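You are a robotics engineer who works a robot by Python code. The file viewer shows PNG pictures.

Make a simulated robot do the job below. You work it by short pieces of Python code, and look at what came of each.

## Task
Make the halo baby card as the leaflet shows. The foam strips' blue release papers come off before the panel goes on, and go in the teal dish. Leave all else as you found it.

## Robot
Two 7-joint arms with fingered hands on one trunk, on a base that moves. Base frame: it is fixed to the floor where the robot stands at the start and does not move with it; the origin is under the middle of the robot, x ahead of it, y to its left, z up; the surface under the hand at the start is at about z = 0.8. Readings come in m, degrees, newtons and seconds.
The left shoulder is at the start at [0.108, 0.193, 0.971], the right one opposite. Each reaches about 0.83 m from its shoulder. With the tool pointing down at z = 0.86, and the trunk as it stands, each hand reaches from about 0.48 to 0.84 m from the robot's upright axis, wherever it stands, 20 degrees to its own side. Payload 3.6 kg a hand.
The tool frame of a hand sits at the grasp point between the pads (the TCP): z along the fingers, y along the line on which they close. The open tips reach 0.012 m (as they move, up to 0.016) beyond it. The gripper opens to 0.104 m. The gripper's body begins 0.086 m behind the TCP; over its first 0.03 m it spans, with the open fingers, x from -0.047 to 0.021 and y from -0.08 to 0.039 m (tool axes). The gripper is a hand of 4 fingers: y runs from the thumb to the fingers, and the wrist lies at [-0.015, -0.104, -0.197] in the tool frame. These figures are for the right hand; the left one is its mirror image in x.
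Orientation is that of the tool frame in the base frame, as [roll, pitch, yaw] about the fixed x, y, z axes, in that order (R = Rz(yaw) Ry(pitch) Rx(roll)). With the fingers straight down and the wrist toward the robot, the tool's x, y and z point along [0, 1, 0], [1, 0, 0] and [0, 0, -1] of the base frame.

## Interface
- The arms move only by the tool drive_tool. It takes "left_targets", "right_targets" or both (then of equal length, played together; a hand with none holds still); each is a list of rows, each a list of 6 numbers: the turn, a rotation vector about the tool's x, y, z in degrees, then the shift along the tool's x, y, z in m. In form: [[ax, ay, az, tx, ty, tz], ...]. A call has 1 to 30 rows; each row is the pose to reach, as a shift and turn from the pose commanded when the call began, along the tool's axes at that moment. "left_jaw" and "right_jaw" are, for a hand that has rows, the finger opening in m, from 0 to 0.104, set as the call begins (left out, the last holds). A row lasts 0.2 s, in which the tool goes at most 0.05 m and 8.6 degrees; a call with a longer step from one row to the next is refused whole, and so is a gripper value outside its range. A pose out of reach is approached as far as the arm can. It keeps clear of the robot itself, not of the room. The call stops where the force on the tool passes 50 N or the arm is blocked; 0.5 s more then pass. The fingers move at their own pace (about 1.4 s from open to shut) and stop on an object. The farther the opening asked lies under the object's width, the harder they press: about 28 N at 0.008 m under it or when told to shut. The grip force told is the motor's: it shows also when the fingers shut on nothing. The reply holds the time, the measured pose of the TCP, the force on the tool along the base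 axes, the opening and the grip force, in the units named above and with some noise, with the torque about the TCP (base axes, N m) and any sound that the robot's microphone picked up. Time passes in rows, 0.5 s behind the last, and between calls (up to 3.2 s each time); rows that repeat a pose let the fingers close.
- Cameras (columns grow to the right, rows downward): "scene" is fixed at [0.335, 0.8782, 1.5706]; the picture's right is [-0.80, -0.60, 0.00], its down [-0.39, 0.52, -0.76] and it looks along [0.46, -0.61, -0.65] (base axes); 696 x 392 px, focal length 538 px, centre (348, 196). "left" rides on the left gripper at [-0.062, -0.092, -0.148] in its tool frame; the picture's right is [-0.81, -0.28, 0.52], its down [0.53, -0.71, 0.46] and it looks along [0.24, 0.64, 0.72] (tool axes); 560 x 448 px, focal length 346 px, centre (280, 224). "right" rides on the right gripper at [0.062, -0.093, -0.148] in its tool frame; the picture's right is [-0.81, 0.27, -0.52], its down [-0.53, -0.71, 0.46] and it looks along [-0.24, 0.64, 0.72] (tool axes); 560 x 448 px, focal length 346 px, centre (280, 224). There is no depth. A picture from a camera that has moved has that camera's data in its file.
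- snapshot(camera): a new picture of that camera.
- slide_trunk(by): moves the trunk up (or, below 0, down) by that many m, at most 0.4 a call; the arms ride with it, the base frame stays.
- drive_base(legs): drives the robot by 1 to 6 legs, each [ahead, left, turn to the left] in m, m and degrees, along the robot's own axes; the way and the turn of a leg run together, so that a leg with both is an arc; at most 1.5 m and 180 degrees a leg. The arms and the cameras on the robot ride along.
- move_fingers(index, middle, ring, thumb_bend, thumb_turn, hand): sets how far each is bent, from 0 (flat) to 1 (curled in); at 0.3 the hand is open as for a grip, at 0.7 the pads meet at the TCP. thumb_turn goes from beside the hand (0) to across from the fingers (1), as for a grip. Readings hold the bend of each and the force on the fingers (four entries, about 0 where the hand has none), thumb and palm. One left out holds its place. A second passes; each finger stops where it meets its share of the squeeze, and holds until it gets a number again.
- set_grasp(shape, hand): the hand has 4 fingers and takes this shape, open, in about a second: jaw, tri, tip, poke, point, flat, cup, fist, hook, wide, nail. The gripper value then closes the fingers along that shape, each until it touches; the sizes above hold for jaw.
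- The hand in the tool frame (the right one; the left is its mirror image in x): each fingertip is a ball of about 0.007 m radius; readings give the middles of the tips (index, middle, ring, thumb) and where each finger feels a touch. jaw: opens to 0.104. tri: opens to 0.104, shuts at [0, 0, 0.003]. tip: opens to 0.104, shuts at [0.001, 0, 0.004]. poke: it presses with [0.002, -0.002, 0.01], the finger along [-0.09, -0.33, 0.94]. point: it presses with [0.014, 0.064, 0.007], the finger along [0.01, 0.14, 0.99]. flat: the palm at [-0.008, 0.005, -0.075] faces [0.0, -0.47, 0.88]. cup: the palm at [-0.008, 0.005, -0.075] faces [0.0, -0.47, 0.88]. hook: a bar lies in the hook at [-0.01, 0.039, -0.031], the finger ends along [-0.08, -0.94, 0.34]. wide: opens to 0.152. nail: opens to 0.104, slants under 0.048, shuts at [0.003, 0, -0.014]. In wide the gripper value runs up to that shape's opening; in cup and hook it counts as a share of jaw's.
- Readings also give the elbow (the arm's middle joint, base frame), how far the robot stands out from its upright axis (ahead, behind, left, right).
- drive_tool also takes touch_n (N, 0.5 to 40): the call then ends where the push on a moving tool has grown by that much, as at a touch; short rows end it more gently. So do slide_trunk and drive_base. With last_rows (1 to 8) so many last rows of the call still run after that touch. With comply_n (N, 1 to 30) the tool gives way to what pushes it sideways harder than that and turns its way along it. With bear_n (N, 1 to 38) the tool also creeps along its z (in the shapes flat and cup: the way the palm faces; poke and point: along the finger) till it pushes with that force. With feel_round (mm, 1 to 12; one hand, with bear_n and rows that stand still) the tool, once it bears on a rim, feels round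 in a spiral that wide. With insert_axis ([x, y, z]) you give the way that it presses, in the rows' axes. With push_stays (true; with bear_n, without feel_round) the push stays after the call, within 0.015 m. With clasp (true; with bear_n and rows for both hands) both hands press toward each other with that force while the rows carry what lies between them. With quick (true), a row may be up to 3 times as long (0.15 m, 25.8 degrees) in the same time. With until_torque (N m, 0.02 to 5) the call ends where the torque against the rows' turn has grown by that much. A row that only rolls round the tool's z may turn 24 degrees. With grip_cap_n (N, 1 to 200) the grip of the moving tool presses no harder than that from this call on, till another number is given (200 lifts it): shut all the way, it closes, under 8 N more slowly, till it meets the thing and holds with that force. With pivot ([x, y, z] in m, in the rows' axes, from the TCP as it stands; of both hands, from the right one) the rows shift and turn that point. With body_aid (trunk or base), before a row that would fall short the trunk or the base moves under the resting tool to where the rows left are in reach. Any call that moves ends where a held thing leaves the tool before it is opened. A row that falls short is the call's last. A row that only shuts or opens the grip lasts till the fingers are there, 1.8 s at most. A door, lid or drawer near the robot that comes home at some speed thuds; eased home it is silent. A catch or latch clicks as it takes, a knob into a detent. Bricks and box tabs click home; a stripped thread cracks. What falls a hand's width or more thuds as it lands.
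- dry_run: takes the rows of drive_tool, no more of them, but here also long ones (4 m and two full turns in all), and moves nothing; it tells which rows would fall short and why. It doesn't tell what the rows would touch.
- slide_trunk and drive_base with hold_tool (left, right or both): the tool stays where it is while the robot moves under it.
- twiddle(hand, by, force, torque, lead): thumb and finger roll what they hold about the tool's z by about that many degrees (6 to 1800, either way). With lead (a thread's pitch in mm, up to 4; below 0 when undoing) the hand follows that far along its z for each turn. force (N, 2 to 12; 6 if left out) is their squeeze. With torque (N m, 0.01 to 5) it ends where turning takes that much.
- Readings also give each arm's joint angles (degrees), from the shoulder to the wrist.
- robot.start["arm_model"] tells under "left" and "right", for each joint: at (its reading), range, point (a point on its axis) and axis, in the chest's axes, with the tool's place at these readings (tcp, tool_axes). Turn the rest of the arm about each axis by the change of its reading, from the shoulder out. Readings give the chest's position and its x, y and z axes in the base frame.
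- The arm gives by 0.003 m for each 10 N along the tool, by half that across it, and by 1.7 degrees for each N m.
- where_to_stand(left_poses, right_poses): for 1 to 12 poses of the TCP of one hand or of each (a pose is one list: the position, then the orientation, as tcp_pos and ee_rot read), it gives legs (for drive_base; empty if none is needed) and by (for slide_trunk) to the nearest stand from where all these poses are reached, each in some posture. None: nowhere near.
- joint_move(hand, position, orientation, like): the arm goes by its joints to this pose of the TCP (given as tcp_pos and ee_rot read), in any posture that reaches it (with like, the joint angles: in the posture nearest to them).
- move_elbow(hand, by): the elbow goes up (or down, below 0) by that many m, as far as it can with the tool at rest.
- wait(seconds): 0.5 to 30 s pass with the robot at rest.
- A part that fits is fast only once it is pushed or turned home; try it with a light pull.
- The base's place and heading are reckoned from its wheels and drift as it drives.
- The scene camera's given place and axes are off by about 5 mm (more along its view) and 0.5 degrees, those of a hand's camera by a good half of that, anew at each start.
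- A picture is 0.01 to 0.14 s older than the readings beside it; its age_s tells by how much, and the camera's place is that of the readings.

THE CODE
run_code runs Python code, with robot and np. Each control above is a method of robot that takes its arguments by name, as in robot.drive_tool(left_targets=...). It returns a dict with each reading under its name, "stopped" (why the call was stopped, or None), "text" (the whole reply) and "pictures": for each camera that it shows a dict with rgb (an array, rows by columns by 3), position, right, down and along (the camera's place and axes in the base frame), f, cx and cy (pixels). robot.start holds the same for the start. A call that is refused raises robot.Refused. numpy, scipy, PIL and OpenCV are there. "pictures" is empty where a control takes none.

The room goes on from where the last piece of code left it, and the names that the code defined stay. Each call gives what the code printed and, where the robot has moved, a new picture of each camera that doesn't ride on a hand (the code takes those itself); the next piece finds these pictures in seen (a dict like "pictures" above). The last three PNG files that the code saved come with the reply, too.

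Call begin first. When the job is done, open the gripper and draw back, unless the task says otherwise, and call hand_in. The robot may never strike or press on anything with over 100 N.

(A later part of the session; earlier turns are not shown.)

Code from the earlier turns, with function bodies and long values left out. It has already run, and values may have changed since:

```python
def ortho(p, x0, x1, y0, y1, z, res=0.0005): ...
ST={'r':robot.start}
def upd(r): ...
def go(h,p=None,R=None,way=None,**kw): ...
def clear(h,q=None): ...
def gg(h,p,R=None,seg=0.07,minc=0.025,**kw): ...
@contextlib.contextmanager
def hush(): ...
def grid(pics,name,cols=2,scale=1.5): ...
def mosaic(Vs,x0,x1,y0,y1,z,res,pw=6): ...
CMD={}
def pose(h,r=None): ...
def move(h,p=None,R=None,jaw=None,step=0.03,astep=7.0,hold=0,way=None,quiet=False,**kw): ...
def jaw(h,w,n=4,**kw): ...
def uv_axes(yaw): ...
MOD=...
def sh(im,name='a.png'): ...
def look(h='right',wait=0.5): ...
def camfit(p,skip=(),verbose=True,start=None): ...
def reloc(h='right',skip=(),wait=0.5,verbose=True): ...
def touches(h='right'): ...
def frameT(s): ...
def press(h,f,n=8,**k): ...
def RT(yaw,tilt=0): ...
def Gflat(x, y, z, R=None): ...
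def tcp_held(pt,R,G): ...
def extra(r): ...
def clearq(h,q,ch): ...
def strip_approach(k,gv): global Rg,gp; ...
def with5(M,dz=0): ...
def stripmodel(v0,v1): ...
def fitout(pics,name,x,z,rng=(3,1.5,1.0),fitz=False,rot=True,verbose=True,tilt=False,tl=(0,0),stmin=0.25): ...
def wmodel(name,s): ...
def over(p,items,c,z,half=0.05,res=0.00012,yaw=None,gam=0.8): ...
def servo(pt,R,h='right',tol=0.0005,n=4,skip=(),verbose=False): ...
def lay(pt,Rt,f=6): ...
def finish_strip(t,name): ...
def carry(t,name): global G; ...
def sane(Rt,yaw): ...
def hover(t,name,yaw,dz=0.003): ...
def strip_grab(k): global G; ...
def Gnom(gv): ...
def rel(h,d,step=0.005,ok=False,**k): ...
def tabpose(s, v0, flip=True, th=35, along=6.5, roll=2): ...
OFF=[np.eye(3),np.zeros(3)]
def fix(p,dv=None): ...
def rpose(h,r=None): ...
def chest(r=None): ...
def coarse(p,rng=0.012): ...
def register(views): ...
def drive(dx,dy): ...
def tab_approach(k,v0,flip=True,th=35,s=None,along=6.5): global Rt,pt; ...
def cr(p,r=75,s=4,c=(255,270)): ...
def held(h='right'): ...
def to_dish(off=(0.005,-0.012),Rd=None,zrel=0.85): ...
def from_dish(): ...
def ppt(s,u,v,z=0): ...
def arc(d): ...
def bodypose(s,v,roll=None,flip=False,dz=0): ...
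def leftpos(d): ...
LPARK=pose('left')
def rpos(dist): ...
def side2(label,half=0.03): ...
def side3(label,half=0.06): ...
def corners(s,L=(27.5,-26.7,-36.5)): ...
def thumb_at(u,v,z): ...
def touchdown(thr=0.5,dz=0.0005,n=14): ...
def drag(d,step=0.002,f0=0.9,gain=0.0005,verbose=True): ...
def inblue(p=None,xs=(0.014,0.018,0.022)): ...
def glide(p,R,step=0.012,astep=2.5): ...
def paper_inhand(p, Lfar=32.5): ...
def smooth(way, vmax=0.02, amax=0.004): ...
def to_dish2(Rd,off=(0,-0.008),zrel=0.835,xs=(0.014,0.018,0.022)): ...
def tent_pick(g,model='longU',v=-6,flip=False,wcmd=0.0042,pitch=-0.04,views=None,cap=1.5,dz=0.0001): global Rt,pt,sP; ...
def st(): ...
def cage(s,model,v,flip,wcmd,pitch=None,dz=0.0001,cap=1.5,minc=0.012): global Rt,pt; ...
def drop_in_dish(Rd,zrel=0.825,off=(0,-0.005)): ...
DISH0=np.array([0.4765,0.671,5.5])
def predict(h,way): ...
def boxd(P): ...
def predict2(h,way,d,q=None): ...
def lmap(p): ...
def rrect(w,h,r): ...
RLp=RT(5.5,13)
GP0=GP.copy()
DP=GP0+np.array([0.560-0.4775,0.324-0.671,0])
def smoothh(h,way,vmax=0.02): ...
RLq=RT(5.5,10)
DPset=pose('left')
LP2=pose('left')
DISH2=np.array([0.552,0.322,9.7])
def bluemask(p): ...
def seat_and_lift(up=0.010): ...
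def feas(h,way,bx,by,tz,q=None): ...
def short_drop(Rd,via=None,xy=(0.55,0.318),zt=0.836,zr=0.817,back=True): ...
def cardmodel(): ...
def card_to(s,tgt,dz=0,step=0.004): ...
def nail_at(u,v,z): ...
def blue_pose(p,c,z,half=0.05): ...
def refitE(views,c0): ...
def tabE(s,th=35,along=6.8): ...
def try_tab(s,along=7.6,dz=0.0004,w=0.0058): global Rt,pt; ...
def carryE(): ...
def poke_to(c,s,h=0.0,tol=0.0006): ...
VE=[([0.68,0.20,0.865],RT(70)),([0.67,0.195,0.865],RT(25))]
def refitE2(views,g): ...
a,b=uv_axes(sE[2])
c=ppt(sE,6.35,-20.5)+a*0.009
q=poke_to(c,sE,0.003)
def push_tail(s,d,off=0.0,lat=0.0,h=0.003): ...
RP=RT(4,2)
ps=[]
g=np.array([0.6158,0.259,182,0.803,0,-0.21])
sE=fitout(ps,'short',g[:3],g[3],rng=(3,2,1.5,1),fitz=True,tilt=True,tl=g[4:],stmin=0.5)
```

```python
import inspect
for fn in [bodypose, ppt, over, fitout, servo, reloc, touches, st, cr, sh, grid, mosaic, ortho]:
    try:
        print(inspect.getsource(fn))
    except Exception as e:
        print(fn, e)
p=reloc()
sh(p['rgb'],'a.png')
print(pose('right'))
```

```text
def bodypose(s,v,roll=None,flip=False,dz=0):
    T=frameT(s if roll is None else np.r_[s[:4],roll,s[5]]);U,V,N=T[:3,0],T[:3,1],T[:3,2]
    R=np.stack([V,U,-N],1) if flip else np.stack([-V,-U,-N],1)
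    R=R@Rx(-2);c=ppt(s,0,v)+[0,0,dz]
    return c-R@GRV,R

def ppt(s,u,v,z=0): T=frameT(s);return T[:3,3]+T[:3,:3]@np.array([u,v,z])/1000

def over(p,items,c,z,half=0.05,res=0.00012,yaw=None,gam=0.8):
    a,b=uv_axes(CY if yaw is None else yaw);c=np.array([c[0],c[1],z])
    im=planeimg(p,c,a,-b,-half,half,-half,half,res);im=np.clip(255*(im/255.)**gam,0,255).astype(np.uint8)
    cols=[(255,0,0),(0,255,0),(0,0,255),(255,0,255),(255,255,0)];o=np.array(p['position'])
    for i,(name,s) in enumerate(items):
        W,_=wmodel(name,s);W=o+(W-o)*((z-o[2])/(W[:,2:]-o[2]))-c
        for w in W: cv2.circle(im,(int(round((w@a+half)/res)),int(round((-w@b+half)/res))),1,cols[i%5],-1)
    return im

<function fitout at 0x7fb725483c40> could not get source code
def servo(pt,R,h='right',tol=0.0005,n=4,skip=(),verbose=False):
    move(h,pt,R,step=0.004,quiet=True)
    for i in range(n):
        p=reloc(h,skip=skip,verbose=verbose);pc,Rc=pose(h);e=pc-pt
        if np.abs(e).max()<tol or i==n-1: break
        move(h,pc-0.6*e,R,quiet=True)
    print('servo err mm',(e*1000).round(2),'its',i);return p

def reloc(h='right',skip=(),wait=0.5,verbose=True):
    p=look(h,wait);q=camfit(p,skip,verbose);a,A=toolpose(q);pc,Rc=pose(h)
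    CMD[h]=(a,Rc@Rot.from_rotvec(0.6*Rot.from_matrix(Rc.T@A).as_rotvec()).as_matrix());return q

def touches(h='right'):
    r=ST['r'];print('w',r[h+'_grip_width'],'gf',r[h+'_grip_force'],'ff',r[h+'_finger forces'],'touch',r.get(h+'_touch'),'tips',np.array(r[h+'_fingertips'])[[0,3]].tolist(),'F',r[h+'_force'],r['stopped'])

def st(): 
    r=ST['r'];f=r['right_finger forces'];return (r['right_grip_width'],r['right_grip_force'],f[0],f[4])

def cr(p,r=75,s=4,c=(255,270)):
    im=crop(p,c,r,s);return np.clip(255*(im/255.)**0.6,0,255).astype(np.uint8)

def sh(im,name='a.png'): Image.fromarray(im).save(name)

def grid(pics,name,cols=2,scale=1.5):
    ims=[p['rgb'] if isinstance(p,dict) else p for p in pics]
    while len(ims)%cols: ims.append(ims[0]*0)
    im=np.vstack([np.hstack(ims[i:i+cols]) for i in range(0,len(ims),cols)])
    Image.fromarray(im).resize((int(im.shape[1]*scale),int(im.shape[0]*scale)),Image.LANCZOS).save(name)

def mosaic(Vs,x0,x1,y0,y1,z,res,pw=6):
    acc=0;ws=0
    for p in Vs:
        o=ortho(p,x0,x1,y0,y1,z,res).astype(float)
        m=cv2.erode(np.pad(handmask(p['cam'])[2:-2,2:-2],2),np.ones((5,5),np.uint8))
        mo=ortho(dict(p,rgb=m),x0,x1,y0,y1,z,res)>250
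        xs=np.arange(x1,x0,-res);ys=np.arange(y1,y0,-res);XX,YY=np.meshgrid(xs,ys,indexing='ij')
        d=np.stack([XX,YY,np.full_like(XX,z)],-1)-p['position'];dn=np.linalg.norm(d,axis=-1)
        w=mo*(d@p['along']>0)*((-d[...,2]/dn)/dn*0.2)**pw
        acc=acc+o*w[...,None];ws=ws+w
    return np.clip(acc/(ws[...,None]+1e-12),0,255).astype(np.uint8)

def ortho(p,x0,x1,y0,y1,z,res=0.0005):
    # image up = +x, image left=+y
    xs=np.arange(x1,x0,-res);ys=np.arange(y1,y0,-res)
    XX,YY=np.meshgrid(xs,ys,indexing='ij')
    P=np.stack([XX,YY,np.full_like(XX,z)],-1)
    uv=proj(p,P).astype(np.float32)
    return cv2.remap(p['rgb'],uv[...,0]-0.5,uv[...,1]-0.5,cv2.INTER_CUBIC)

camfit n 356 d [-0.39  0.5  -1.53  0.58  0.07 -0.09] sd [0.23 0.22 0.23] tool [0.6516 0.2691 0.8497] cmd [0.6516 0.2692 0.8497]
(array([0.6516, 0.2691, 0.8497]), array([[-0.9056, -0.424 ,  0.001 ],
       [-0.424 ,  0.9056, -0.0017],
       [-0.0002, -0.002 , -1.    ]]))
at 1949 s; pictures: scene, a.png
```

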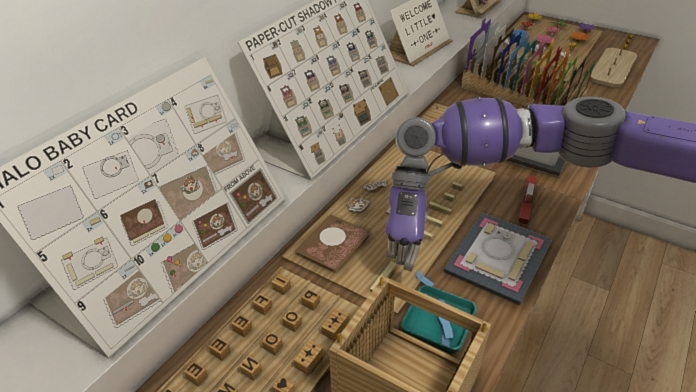

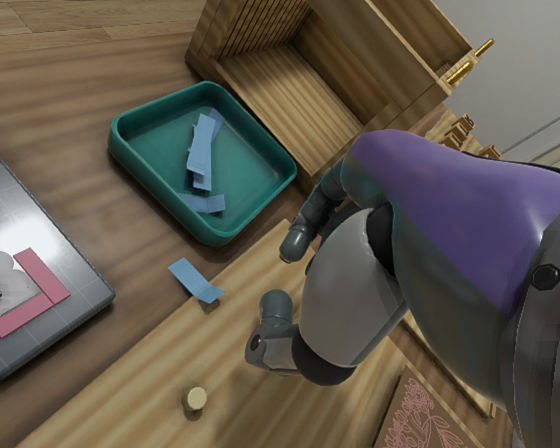

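```python
m=MOD['short'];print(type(m)); 
try:
    P=np.array(m[0] if isinstance(m,(tuple,list)) else m); print(P.shape,P.min(0),P.max(0))
except Exception as e: print(e)
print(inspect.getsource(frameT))
ps=[p]
with hush(): assert gg('right',[0.635,0.245,0.85],RT(80),seg=0.1)
ps.append(reloc())
with hush(): assert gg('right',[0.625,0.235,0.85],RT(30),seg=0.1)
ps.append(reloc())
s=sE.copy();s[4]=0;s[5]=-0.24;s[3]=0.803
sh(np.hstack([over(q,[('short',s)],s,0.803,half=0.04,res=0.00015) for q in ps]),'a.png')
grid(ps[1:],'b.png',2,1.3)
```

```text
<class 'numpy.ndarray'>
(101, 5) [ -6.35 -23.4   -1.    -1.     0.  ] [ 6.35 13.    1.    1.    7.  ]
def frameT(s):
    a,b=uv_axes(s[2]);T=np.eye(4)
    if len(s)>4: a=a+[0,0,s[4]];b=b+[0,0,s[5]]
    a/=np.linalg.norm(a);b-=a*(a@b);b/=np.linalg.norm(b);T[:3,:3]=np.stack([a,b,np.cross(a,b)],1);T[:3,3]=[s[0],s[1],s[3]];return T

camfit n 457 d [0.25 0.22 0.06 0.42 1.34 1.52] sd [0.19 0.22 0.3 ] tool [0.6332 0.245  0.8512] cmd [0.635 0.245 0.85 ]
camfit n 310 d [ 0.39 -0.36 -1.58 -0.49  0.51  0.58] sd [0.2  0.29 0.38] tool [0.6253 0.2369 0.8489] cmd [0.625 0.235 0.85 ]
at 1956 s; pictures: scene, a.png, b.png
```

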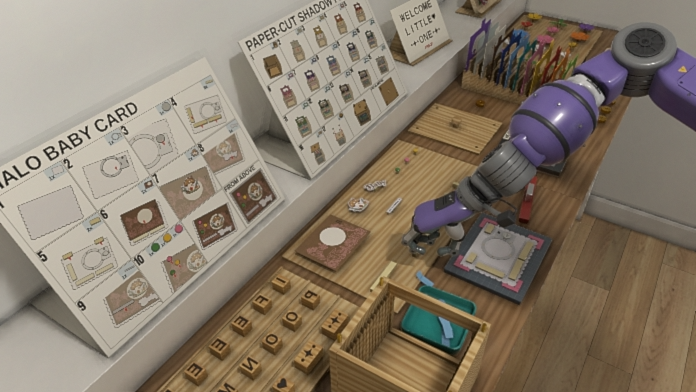

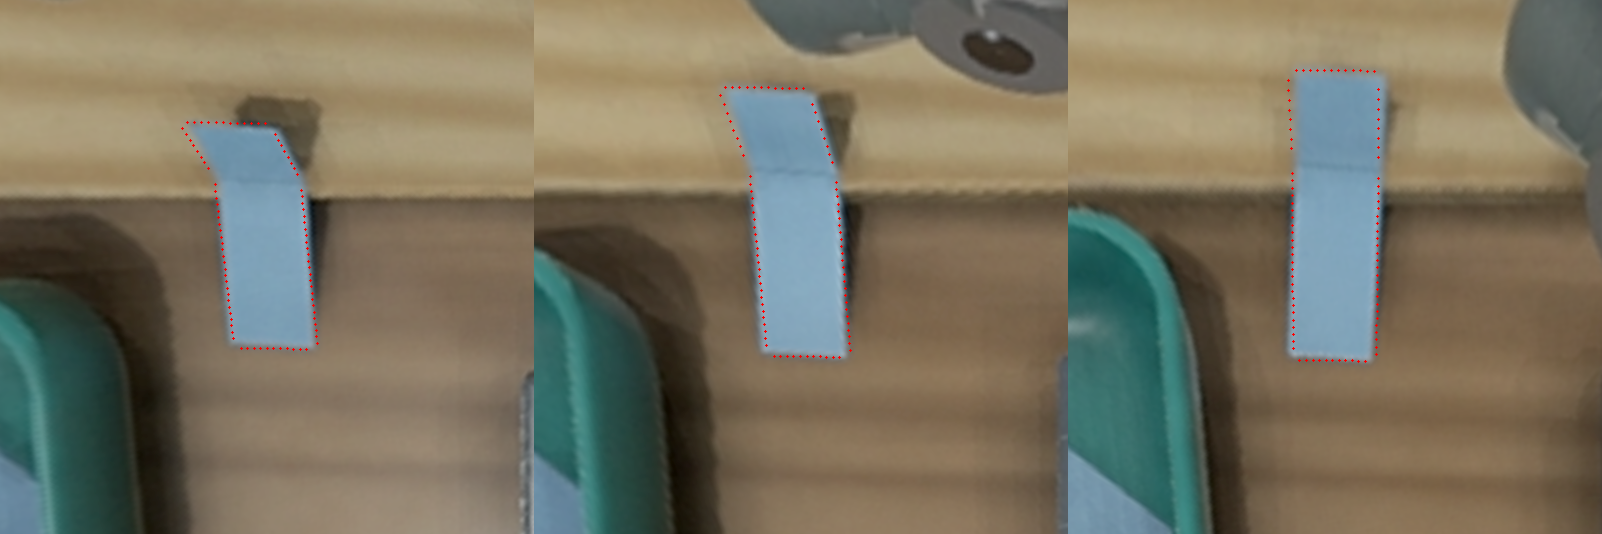

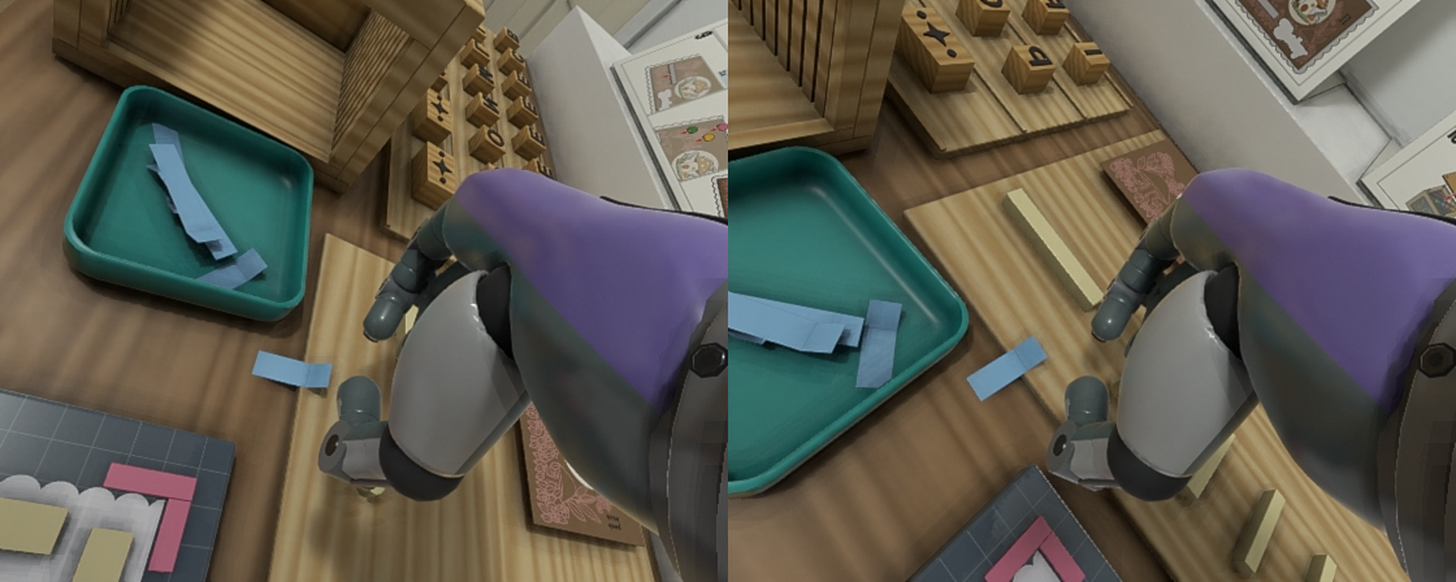

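```python
sE=np.array([0.6173,0.2582,183.2,0.803,0,-0.24])
s2=sE.copy();s2[5]=-0.13
print(bodypose(s2,-1,flip=True))
print(ST['r']['right_grip_width'])
a0=cage(sE,'short',-1,True,0.0048,pitch=-0.13,dz=0.0005,cap=1.2)
b=look(wait=0)
sh(np.hstack([a0,cr(b)]),'a.png')
```

```text
(array([0.6222, 0.261 , 0.795 ]), array([[-0.9901, -0.0603,  0.1267],
       [-0.0554,  0.9976,  0.042 ],
       [-0.1289,  0.0346, -0.9911]]))
0.0204
servo err mm [ 0.29  0.43 -0.15] its 3
w 0.0198 gf 0.0 ff [0.0, 0.0, 0.1, 0.0, 0.0, 0.0] touch None tips [[0.0034, 0.0174, -0.0138], [0.0017, -0.0182, -0.0153]] F [-0.8, 0.8, 0.2] None
w 0.0073 gf 1.6 ff [0.9, 0.0, 0.0, 0.0, 0.8, 0.0] touch [[0.0029, 0.004, -0.0087], None, None, [0.0017, -0.0075, -0.0093]] tips [[0.0043, 0.0093, -0.0141], [0.0015, -0.0133, -0.0154]] F [0.3, 0.9, 1.3] None
w 0.0073 gf 1.5 ff [0.9, 0.0, 0.0, 0.0, 1.0, 0.0] touch [[0.0029, 0.004, -0.0092], None, None, [0.0006, -0.0088, -0.0086]] tips [[0.0043, 0.0093, -0.0141], [0.0015, -0.0133, -0.0154]] F [-0.4, 0.3, 1.1] None
at 1972 s; pictures: scene, a.png
```

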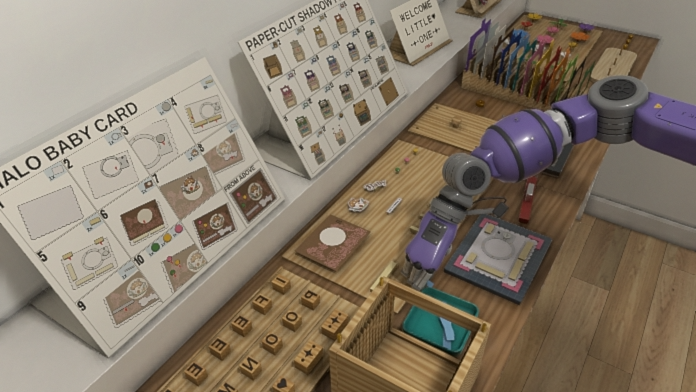

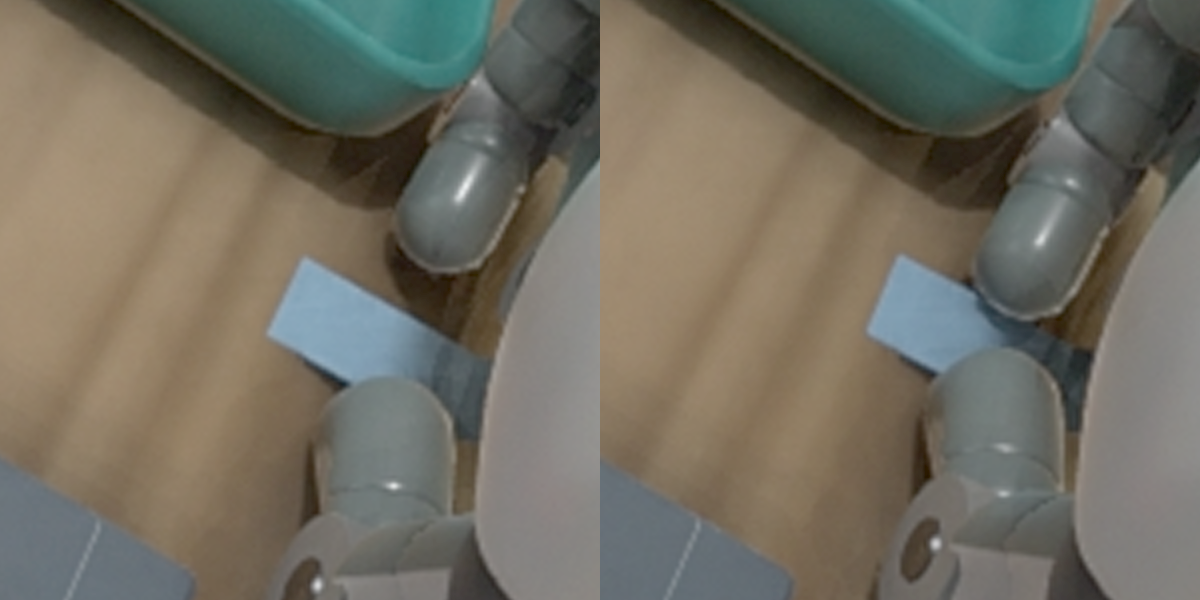

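```python
iou=seat_and_lift(0.010);touches()
```

```text
[(0.0073, 1.5, 0.9, 1.0), (0.0073, 1.1, 0.9, 1.1), (0.0061, 0.9, 0.5, 0.8), (0.0045, 0.8, 1.6, 0.9), (0.0045, 1.0, 1.6, 0.7), (0.0045, 0.8, 1.5, 0.7), (0.0045, 0.8, 1.6, 0.6)] iou 0.87
w 0.0045 gf 0.8 ff [1.6, 0.0, 0.0, 0.0, 0.6, 0.0] touch [[0.0018, 0.0037, -0.008], None, None, [0.0039, -0.0082, -0.0078]] tips [[0.0043, 0.008, -0.0129], [0.0022, -0.0133, -0.0156]] F [-0.6, 0.1, -0.7] None
at 1978 s; pictures: scene, b.png
```

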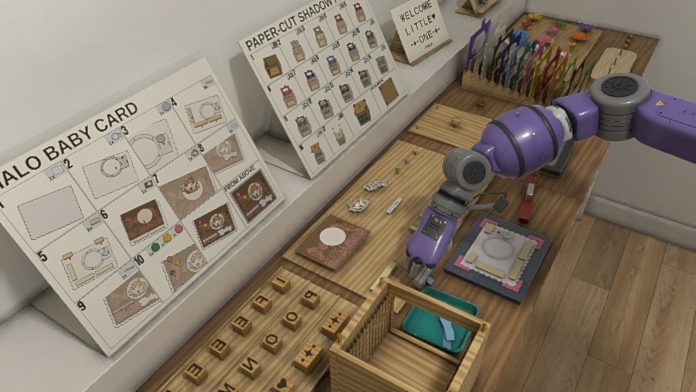

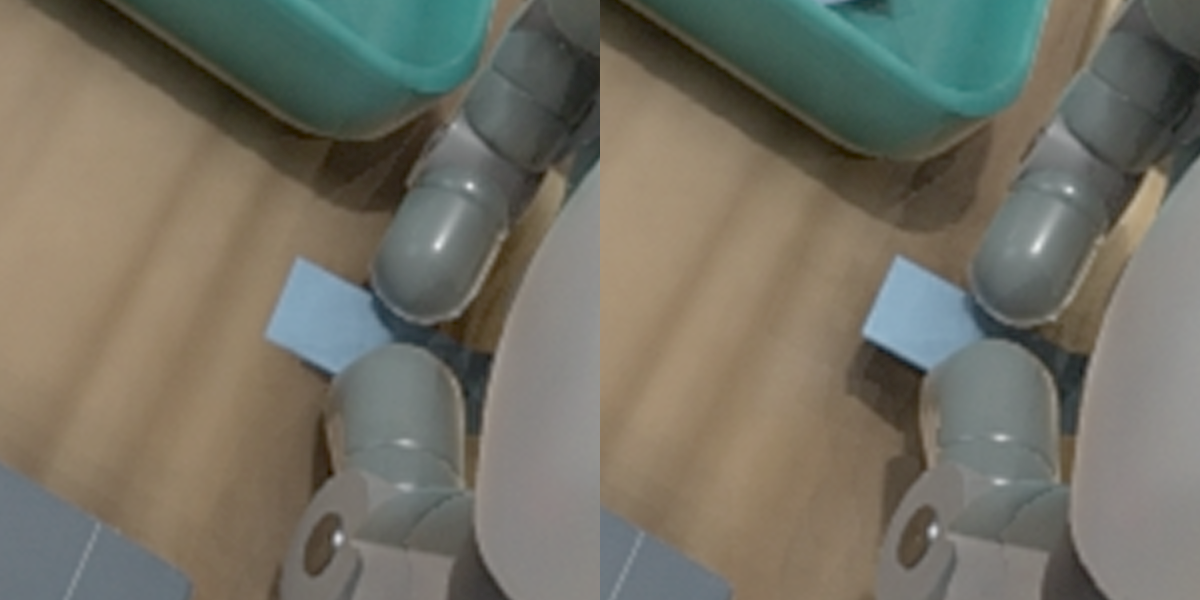

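```python
Rc=pose('right')[1]
p=short_drop(Rc,xy=(0.562,0.305),zt=0.834,zr=0.815)
```

```text
[(0.0045, 0.8, 1.6, 0.6), (0.0045, 0.2, 1.6, 0.7), (0.0045, 0.3, 1.7, 0.6)] clear 0.081
[]
at 1990 s; pictures: scene, a.png
```

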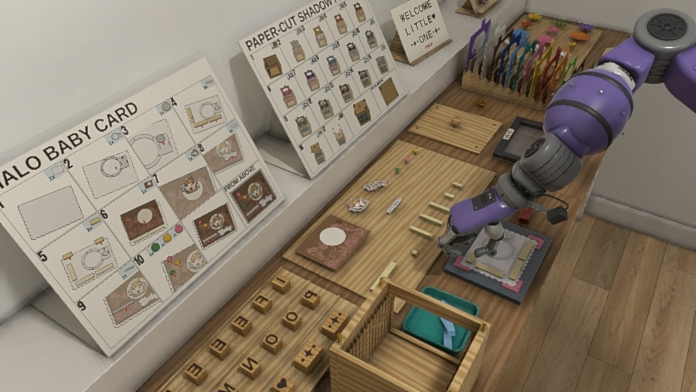

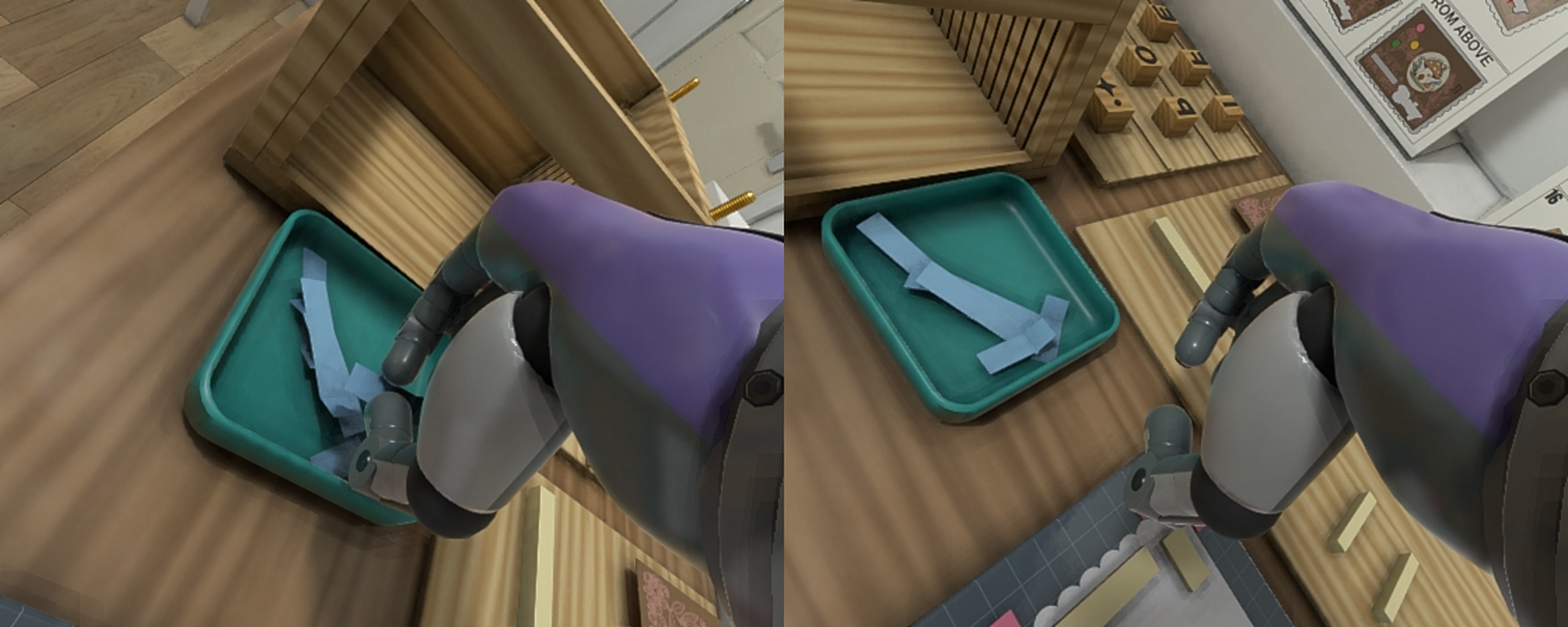

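```python
import time
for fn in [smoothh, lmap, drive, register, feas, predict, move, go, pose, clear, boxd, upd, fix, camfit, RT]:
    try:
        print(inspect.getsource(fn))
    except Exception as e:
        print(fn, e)
print(GP0,DPset,OFF)
print(ST['r']['text'])
```

```text
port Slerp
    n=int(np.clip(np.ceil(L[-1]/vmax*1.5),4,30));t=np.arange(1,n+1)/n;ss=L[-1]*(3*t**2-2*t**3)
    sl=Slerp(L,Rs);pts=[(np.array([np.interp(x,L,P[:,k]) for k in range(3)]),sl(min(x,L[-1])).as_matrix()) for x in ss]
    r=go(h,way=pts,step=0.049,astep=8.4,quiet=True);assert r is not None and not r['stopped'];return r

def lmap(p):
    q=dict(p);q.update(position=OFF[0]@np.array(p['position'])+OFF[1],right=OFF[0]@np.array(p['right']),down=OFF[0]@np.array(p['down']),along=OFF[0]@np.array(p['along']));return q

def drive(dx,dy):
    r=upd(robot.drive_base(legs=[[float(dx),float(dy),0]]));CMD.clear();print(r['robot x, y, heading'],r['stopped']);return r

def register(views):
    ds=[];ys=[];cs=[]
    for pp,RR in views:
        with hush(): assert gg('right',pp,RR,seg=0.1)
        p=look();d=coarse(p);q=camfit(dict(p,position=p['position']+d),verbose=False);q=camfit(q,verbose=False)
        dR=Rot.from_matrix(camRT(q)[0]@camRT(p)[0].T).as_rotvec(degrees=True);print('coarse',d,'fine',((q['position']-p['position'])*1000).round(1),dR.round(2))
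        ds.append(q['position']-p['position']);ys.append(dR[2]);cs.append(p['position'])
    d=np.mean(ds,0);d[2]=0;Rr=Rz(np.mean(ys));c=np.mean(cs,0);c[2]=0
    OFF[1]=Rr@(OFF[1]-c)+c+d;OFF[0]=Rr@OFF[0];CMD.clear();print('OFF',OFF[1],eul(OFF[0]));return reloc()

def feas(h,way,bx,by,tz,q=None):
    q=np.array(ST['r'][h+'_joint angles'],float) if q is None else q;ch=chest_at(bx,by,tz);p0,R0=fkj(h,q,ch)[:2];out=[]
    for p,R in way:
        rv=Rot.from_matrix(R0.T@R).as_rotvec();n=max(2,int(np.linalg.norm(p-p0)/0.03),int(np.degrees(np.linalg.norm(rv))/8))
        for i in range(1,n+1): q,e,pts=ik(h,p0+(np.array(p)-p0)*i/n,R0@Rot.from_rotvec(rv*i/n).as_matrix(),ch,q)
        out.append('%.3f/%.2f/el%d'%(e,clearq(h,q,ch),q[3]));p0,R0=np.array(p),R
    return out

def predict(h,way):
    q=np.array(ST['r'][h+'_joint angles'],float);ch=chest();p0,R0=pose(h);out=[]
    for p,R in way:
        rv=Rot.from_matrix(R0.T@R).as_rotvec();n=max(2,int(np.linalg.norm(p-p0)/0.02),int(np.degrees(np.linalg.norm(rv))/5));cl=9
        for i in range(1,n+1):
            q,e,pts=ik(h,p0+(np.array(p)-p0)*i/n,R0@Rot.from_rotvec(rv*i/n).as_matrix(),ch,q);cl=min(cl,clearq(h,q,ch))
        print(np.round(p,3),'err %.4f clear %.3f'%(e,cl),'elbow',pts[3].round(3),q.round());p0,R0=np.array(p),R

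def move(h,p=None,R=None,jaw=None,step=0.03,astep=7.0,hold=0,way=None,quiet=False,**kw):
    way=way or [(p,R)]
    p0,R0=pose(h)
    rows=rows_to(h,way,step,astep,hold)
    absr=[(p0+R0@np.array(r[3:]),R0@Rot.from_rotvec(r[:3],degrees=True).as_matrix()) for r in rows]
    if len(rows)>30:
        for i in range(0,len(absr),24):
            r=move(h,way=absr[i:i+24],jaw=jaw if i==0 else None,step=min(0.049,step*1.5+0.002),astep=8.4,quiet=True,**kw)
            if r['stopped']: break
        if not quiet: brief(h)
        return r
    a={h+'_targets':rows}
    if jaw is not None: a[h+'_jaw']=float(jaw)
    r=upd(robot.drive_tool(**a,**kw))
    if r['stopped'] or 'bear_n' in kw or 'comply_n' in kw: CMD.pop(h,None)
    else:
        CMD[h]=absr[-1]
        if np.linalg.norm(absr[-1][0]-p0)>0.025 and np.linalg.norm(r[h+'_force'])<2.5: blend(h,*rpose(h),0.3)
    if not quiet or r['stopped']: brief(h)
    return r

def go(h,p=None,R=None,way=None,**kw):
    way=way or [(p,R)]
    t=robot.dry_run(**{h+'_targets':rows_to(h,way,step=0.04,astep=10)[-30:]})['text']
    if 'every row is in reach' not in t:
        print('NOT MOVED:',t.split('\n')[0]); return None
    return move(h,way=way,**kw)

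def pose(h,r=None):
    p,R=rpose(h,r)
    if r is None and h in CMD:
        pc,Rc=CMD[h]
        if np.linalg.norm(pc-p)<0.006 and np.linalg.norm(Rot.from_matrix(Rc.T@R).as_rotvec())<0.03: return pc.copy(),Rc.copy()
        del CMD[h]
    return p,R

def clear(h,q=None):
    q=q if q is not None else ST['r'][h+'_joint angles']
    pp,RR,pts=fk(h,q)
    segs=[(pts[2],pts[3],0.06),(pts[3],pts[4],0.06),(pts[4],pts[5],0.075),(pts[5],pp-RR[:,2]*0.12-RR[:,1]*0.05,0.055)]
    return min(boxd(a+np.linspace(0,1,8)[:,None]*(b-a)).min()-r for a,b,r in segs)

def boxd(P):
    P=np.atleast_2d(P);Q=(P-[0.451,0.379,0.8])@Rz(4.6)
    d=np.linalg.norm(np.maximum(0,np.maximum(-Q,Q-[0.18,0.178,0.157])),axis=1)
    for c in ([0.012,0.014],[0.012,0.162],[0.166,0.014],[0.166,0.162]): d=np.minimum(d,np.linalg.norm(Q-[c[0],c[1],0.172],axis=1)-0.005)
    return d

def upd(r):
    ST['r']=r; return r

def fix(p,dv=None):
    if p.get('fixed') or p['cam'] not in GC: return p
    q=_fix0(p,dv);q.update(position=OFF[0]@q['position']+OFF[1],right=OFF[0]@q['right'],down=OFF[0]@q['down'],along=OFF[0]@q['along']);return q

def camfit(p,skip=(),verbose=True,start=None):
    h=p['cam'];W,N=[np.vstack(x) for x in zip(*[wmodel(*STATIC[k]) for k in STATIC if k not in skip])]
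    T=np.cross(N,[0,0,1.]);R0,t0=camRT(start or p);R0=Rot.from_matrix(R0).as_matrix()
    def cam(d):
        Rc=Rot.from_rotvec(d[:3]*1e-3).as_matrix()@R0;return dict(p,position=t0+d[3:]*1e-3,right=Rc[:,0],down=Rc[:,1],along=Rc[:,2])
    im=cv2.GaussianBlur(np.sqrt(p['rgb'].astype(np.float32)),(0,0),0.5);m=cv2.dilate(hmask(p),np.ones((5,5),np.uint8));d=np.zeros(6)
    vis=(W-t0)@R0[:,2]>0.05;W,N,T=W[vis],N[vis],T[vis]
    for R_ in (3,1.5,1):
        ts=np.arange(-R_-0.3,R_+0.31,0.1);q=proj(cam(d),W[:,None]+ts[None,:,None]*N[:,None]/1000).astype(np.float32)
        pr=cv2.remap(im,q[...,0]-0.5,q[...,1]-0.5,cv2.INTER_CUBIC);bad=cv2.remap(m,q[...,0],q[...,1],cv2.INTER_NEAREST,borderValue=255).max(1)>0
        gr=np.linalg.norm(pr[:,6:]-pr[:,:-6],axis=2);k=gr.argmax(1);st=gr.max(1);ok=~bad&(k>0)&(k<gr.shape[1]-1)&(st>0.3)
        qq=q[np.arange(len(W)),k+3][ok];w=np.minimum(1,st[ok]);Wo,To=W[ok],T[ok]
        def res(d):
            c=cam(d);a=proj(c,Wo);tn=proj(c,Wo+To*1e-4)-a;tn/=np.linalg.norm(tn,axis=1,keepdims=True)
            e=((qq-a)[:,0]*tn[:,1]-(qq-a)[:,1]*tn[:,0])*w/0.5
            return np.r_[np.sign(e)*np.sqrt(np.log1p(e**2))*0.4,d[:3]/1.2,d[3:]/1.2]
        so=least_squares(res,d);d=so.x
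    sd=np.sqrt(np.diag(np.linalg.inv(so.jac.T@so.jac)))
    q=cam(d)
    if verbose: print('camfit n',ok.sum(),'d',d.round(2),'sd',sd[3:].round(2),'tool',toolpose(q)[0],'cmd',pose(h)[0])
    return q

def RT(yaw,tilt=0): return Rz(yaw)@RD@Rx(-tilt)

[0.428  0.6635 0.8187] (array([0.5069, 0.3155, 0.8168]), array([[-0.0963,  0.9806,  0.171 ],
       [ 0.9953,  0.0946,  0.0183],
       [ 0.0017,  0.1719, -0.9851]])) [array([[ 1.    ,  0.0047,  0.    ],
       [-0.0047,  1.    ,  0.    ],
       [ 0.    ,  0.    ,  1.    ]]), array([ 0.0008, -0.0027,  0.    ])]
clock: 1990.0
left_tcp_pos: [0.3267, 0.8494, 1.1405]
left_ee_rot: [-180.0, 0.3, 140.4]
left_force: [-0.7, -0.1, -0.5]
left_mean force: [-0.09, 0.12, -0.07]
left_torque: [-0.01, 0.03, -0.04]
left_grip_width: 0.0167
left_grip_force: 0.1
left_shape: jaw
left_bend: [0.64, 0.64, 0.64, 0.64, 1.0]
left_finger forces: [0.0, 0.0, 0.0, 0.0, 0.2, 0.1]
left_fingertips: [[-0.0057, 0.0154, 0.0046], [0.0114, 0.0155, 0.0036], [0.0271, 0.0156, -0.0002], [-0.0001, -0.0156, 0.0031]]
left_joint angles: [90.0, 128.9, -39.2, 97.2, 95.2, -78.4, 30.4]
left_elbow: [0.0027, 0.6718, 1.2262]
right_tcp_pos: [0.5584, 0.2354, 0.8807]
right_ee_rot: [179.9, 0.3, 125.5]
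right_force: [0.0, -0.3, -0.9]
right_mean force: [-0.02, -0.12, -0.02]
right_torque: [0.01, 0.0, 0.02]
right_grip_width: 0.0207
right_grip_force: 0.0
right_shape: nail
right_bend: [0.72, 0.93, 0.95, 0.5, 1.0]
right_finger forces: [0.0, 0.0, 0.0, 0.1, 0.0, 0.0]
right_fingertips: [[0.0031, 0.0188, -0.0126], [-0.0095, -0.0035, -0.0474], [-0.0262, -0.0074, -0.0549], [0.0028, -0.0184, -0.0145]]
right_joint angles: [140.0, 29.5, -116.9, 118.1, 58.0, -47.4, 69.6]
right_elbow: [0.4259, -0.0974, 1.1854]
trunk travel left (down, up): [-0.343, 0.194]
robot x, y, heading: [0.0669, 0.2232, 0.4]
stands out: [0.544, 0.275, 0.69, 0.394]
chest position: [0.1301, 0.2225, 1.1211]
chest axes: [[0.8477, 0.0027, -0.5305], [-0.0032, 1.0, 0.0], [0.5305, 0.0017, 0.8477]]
at 1990 s; pictures: none, as the robot has not moved
```

```python
print(DISH0,DISH2,LPARK,LP2 if not isinstance(LP2,dict) else 'pic',DP,RLp,RLq)
p=reloc()
sD=fitout([p],'dish',DISH2[:3],DISH2[3]);print(sD)
with hush(): assert gg('right',[0.56,0.15,0.95],RT(30),seg=0.1)
assert gg('right',[0.58,0.0,1.0],RT(10),seg=0.1)
print(ST['r']['trunk travel left (down, up)'])
print(pose('left'))
```

```text
[0.4765 0.671  5.5   ] [0.552 0.322 9.7  ] (array([0.3032, 1.0852, 1.1489]), array([[-0.8201,  0.5722, -0.0033],
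       [ 0.5722,  0.8201,  0.0044],
       [ 0.0052,  0.0017, -1.    ]])) (array([0.4307, 0.6599, 1.06  ]), array([[-0.0955,  0.9701,  0.2231],
       [ 0.9954,  0.0934,  0.0199],
       [-0.0016,  0.2239, -0.9746]])) [0.5105 0.3165 0.8187] [[-0.0958  0.9699  0.2239]
 [ 0.9954  0.0934  0.0216]
 [ 0.      0.225  -0.9744]] [[-0.0958  0.9803  0.1728]
 [ 0.9954  0.0944  0.0166]
 [ 0.      0.1736 -0.9848]]
camfit n 463 d [ 0.21 -0.38 -1.37  0.62  0.46  0.97] sd [0.25 0.29 0.44] tool [0.56   0.2295 0.8805] cmd [0.56   0.2296 0.8804]
Traceback (most recent call last):
  File "code201", line 3, in <module>
    sD=fitout([p],'dish',DISH2[:3],DISH2[3]);print(sD)
                                   ~~~~~^^^
IndexError: index 3 is out of bounds for axis 0 with size 3
at 1990 s; pictures: scene
```

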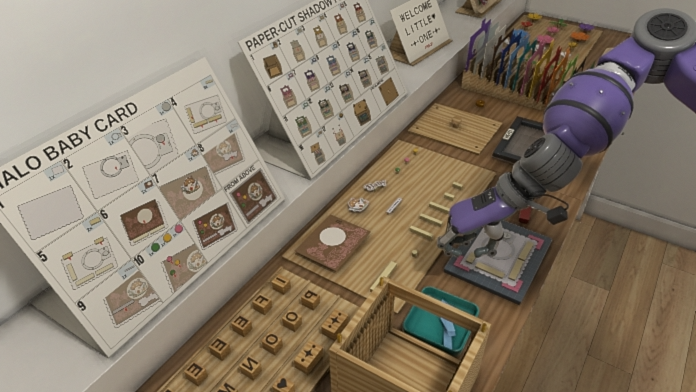

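```python
print(MOD['dish'][:,:2].min(0),MOD['dish'][:,:2].max(0),MOD['dish'][:3])
sD=fitout([p],'dish',DISH2[:3],0.824);print(sD)
sh(over(p,[('dish',sD)],sD,0.824,half=0.08,res=0.00025),'a.png')
with hush(): assert gg('right',[0.56,0.15,0.95],RT(30),seg=0.1)
assert gg('right',[0.58,0.0,1.0],RT(10),seg=0.1)
print(ST['r']['trunk travel left (down, up)'])
print(pose('left'))
```

```text
[-53.  -52.5] [53.  52.5] [[-36.  -52.5   0.   -1. ]
 [-35.  -52.5   0.   -1. ]
 [-34.  -52.5   0.   -1. ]]
fit dish [0.5526 0.3218 7.8492 0.824 ] n 259 med 0.16
[0.5526 0.3218 7.8492 0.824 ]
right pos [0.5803, 0.0055, 1.0007] rot [-179.9, -0.3, 100.1] F [0.5, -0.5, 1.9] w 0.0207 gf 0.1 ff [0.0, 0.1, 0.1, 0.0, 0.0, 0.0] el [0.2864, -0.2419, 1.1743] stop None
clear 0.369
[-0.343, 0.194]
(array([0.3314, 0.8449, 1.1407]), array([[-0.7675,  0.6411,  0.004 ],
       [ 0.6411,  0.7675, -0.0034],
       [-0.0052, -0.    , -1.    ]]))
at 1994 s; pictures: scene, a.png
```

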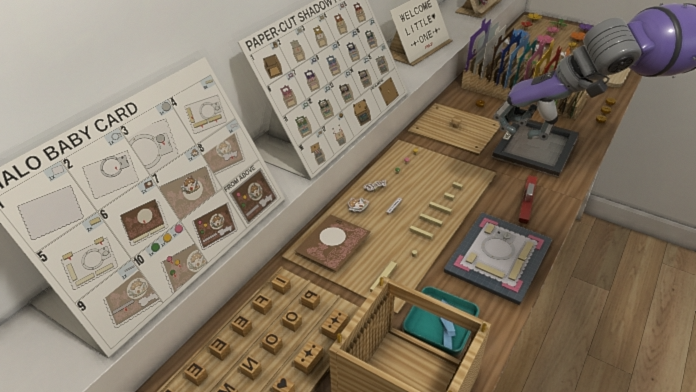

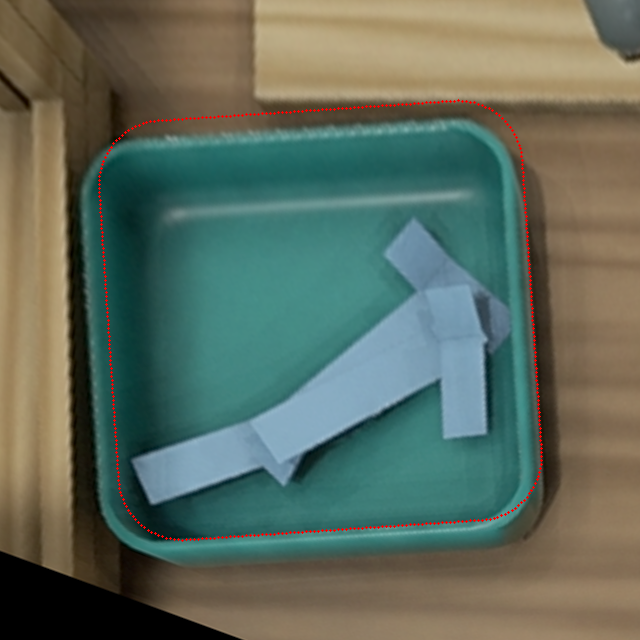

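```python
r=upd(robot.slide_trunk(by=0.054));CMD.clear();print(r['trunk travel left (down, up)'],r['stopped'])
drive(-0.067,-0.126)
register([([0.56,0.04,0.93],RT(10)),([0.57,0.06,0.89],RT(40))])
assert gg('right',[0.55,0.0,1.0],RT(10),seg=0.1)
assert gg('right',[0.55,-0.10,1.02],RT(0),seg=0.1)
print(ST['r']['trunk travel left (down, up)'],pose('left'))
RLg=RT(7.5,13);GD=np.array([0.501,0.315,0.8187])
predict('left',[([0.42,0.62,1.08],RT(20,13)),([0.47,0.40,1.06],RLg),(GD+[-0.015,-0.015,0.21],RLg),(GD+[0,0,0.06],RLg),(GD,RLg)])
```

```text
[-0.397, 0.14] None
[0.0016, 0.0977, 0.1] None
coarse [0.    0.002 0.   ] fine [ 0.5  1.7 -1.2] [ 0.02 -0.04 -0.11]
coarse [0.    0.002 0.   ] fine [ 0.3  2.2 -1.9] [-0.02 -0.06  0.02]
OFF [ 0.0011 -0.0004  0.    ] [ 0.      0.     -0.3179]
camfit n 2334 d [-0.18 -0.73  0.99 -0.12  0.18 -1.76] sd [0.14 0.2  0.17] tool [0.5704 0.0618 0.8901] cmd [0.5702 0.0618 0.89  ]
right pos [0.5493, 0.0044, 1.0015] rot [180.0, 0.4, 100.4] F [1.0, -0.6, -0.1] w 0.0207 gf 0.1 ff [0.0, 0.0, 0.0, 0.0, 0.1, 0.0] el [0.3265, -0.2738, 1.1125] stop None
clear 0.365
right pos [0.547, -0.0961, 1.0199] rot [-180.0, -0.1, 90.3] F [-0.6, -0.2, 0.3] w 0.0207 gf 0.0 ff [0.0, 0.1, 0.1, 0.0, 0.0, 0.0] el [0.2778, -0.3321, 1.1258] stop None
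clear 0.459
[-0.394, 0.142] (array([0.2643, 0.7206, 1.1946]), array([[-0.767 ,  0.6417,  0.0016],
       [ 0.6417,  0.767 , -0.0036],
       [-0.0035, -0.0017, -1.    ]]))
[0.42 0.62 1.08] err 0.0000 clear 0.182 elbow [-0.01   0.584  1.219] [ 93. 114. -56. 116.  78. -50.  34.]
[0.47 0.4  1.06] err 0.0000 clear 0.145 elbow [0.129 0.597 1.154] [ 91.  85. -45. 136.  59. -77.  59.]
[0.486 0.3   1.029] err 0.0000 clear 0.135 elbow [0.238 0.549 1.101] [ 93.  61. -52. 139.  44. -96.  70.]
[0.501 0.315 0.879] err 0.0000 clear 0.028 elbow [0.2   0.556 1.053] [ 74.  63. -63. 131.  18. -76.  76.]
[0.501 0.315 0.819] err 0.0000 clear 0.023 elbow [0.194 0.548 1.03 ] [ 68.  61. -67. 125.   9. -70.  80.]
at 2008 s; pictures: scene
```

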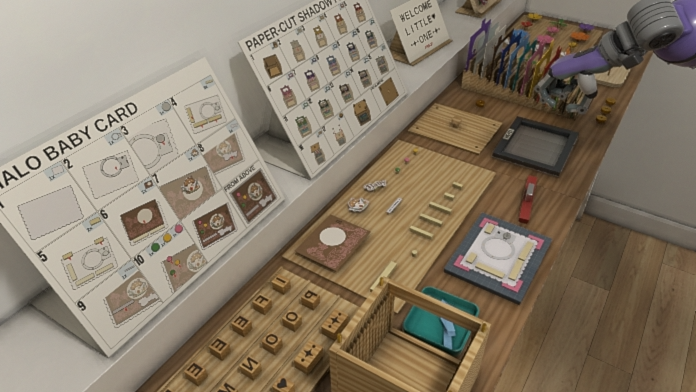

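```python
RLg=RT(6.5,13);GD=np.array([0.502,0.313,0.8187])
r=jaw('left',0.02,n=3)
assert gg('left',[0.42,0.62,1.08],RT(20,13),seg=0.1)
assert gg('left',[0.47,0.40,1.06],RLg,seg=0.1)
assert gg('left',GD+[-0.015,-0.02,0.21],RLg,seg=0.06)
assert gg('left',GD+[-0.008,-0.015,0.12],RLg,seg=0.03,minc=0.015)
pl1=look('left');print(pl1.get('fixed'))
if not pl1.get('fixed'): pl1=lmap(pl1)
sh(pl1['rgb'],'a.png')
```

```text
left pos [0.4163, 0.6256, 1.0798] rot [166.8, 0.0, 110.3] F [-1.1, 1.0, 1.2] w 0.0202 gf 0.0 ff [0.1, 0.1, 0.1, 0.0, 0.0, 0.1] el [-0.0127, 0.5849, 1.2209] stop None
clear 0.182
left pos [0.4676, 0.4044, 1.0609] rot [166.7, 0.1, 96.9] F [0.0, -0.6, 0.0] w 0.0202 gf 0.0 ff [0.0, 0.0, 0.0, 0.0, 0.0, 0.0] el [0.118, 0.5958, 1.1608] stop None
clear 0.145
left pos [0.4824, 0.2951, 1.0287] rot [166.7, 0.1, 96.9] F [-0.5, -0.3, -0.1] w 0.0202 gf 0.1 ff [0.1, 0.0, 0.0, 0.0, 0.1, 0.0] el [0.2354, 0.5471, 1.0998] stop None
clear 0.142
left pos [0.4886, 0.3005, 0.9376] rot [167.4, -0.1, 96.9] F [-0.5, 0.1, -0.4] w 0.0202 gf 0.0 ff [0.0, 0.0, 0.1, 0.0, 0.0, 0.1] el [0.2111, 0.5568, 1.0701] stop None
clear 0.074
None
at 2021 s; pictures: scene, a.png
```

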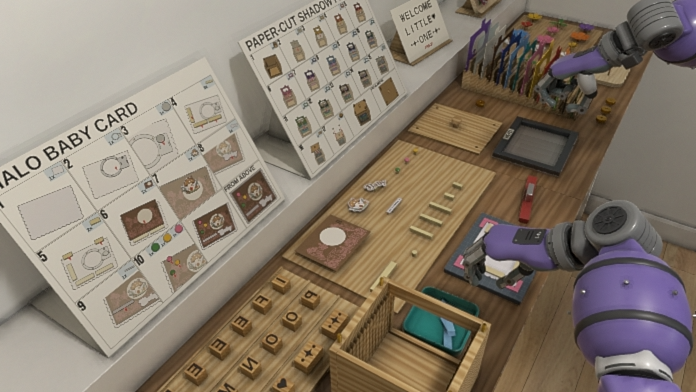

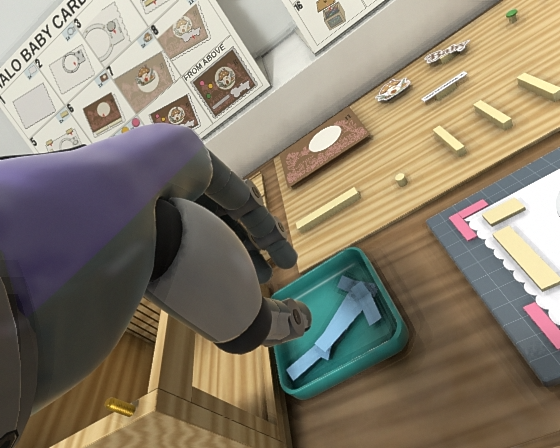

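```python
assert gg('left',GD+[0,-0.003,0.045],RLg,seg=0.02,minc=0.012)
pl2=lmap(look('left'))
sD2=np.array([0.549,0.324,7.5,0.824])
im1=over(pl1,[('dish',sD2)],sD2,0.824,half=0.08,res=0.00025);im2=over(pl2,[('dish',sD2)],sD2,0.824,half=0.08,res=0.00025)
sh(np.hstack([im1,im2]),'a.png');sh(pl2['rgb'],'b.png');print(rpose('left')[0])
```

```text
left pos [0.4973, 0.3121, 0.8635] rot [167.4, 0.0, 96.9] F [-0.9, -0.1, 0.6] w 0.0202 gf 0.0 ff [0.0, 0.1, 0.0, 0.1, 0.1, 0.0] el [0.1945, 0.5509, 1.044] stop None
clear 0.029
[0.5002 0.3089 0.8634]
at 2025 s; pictures: scene, a.png, b.png
```

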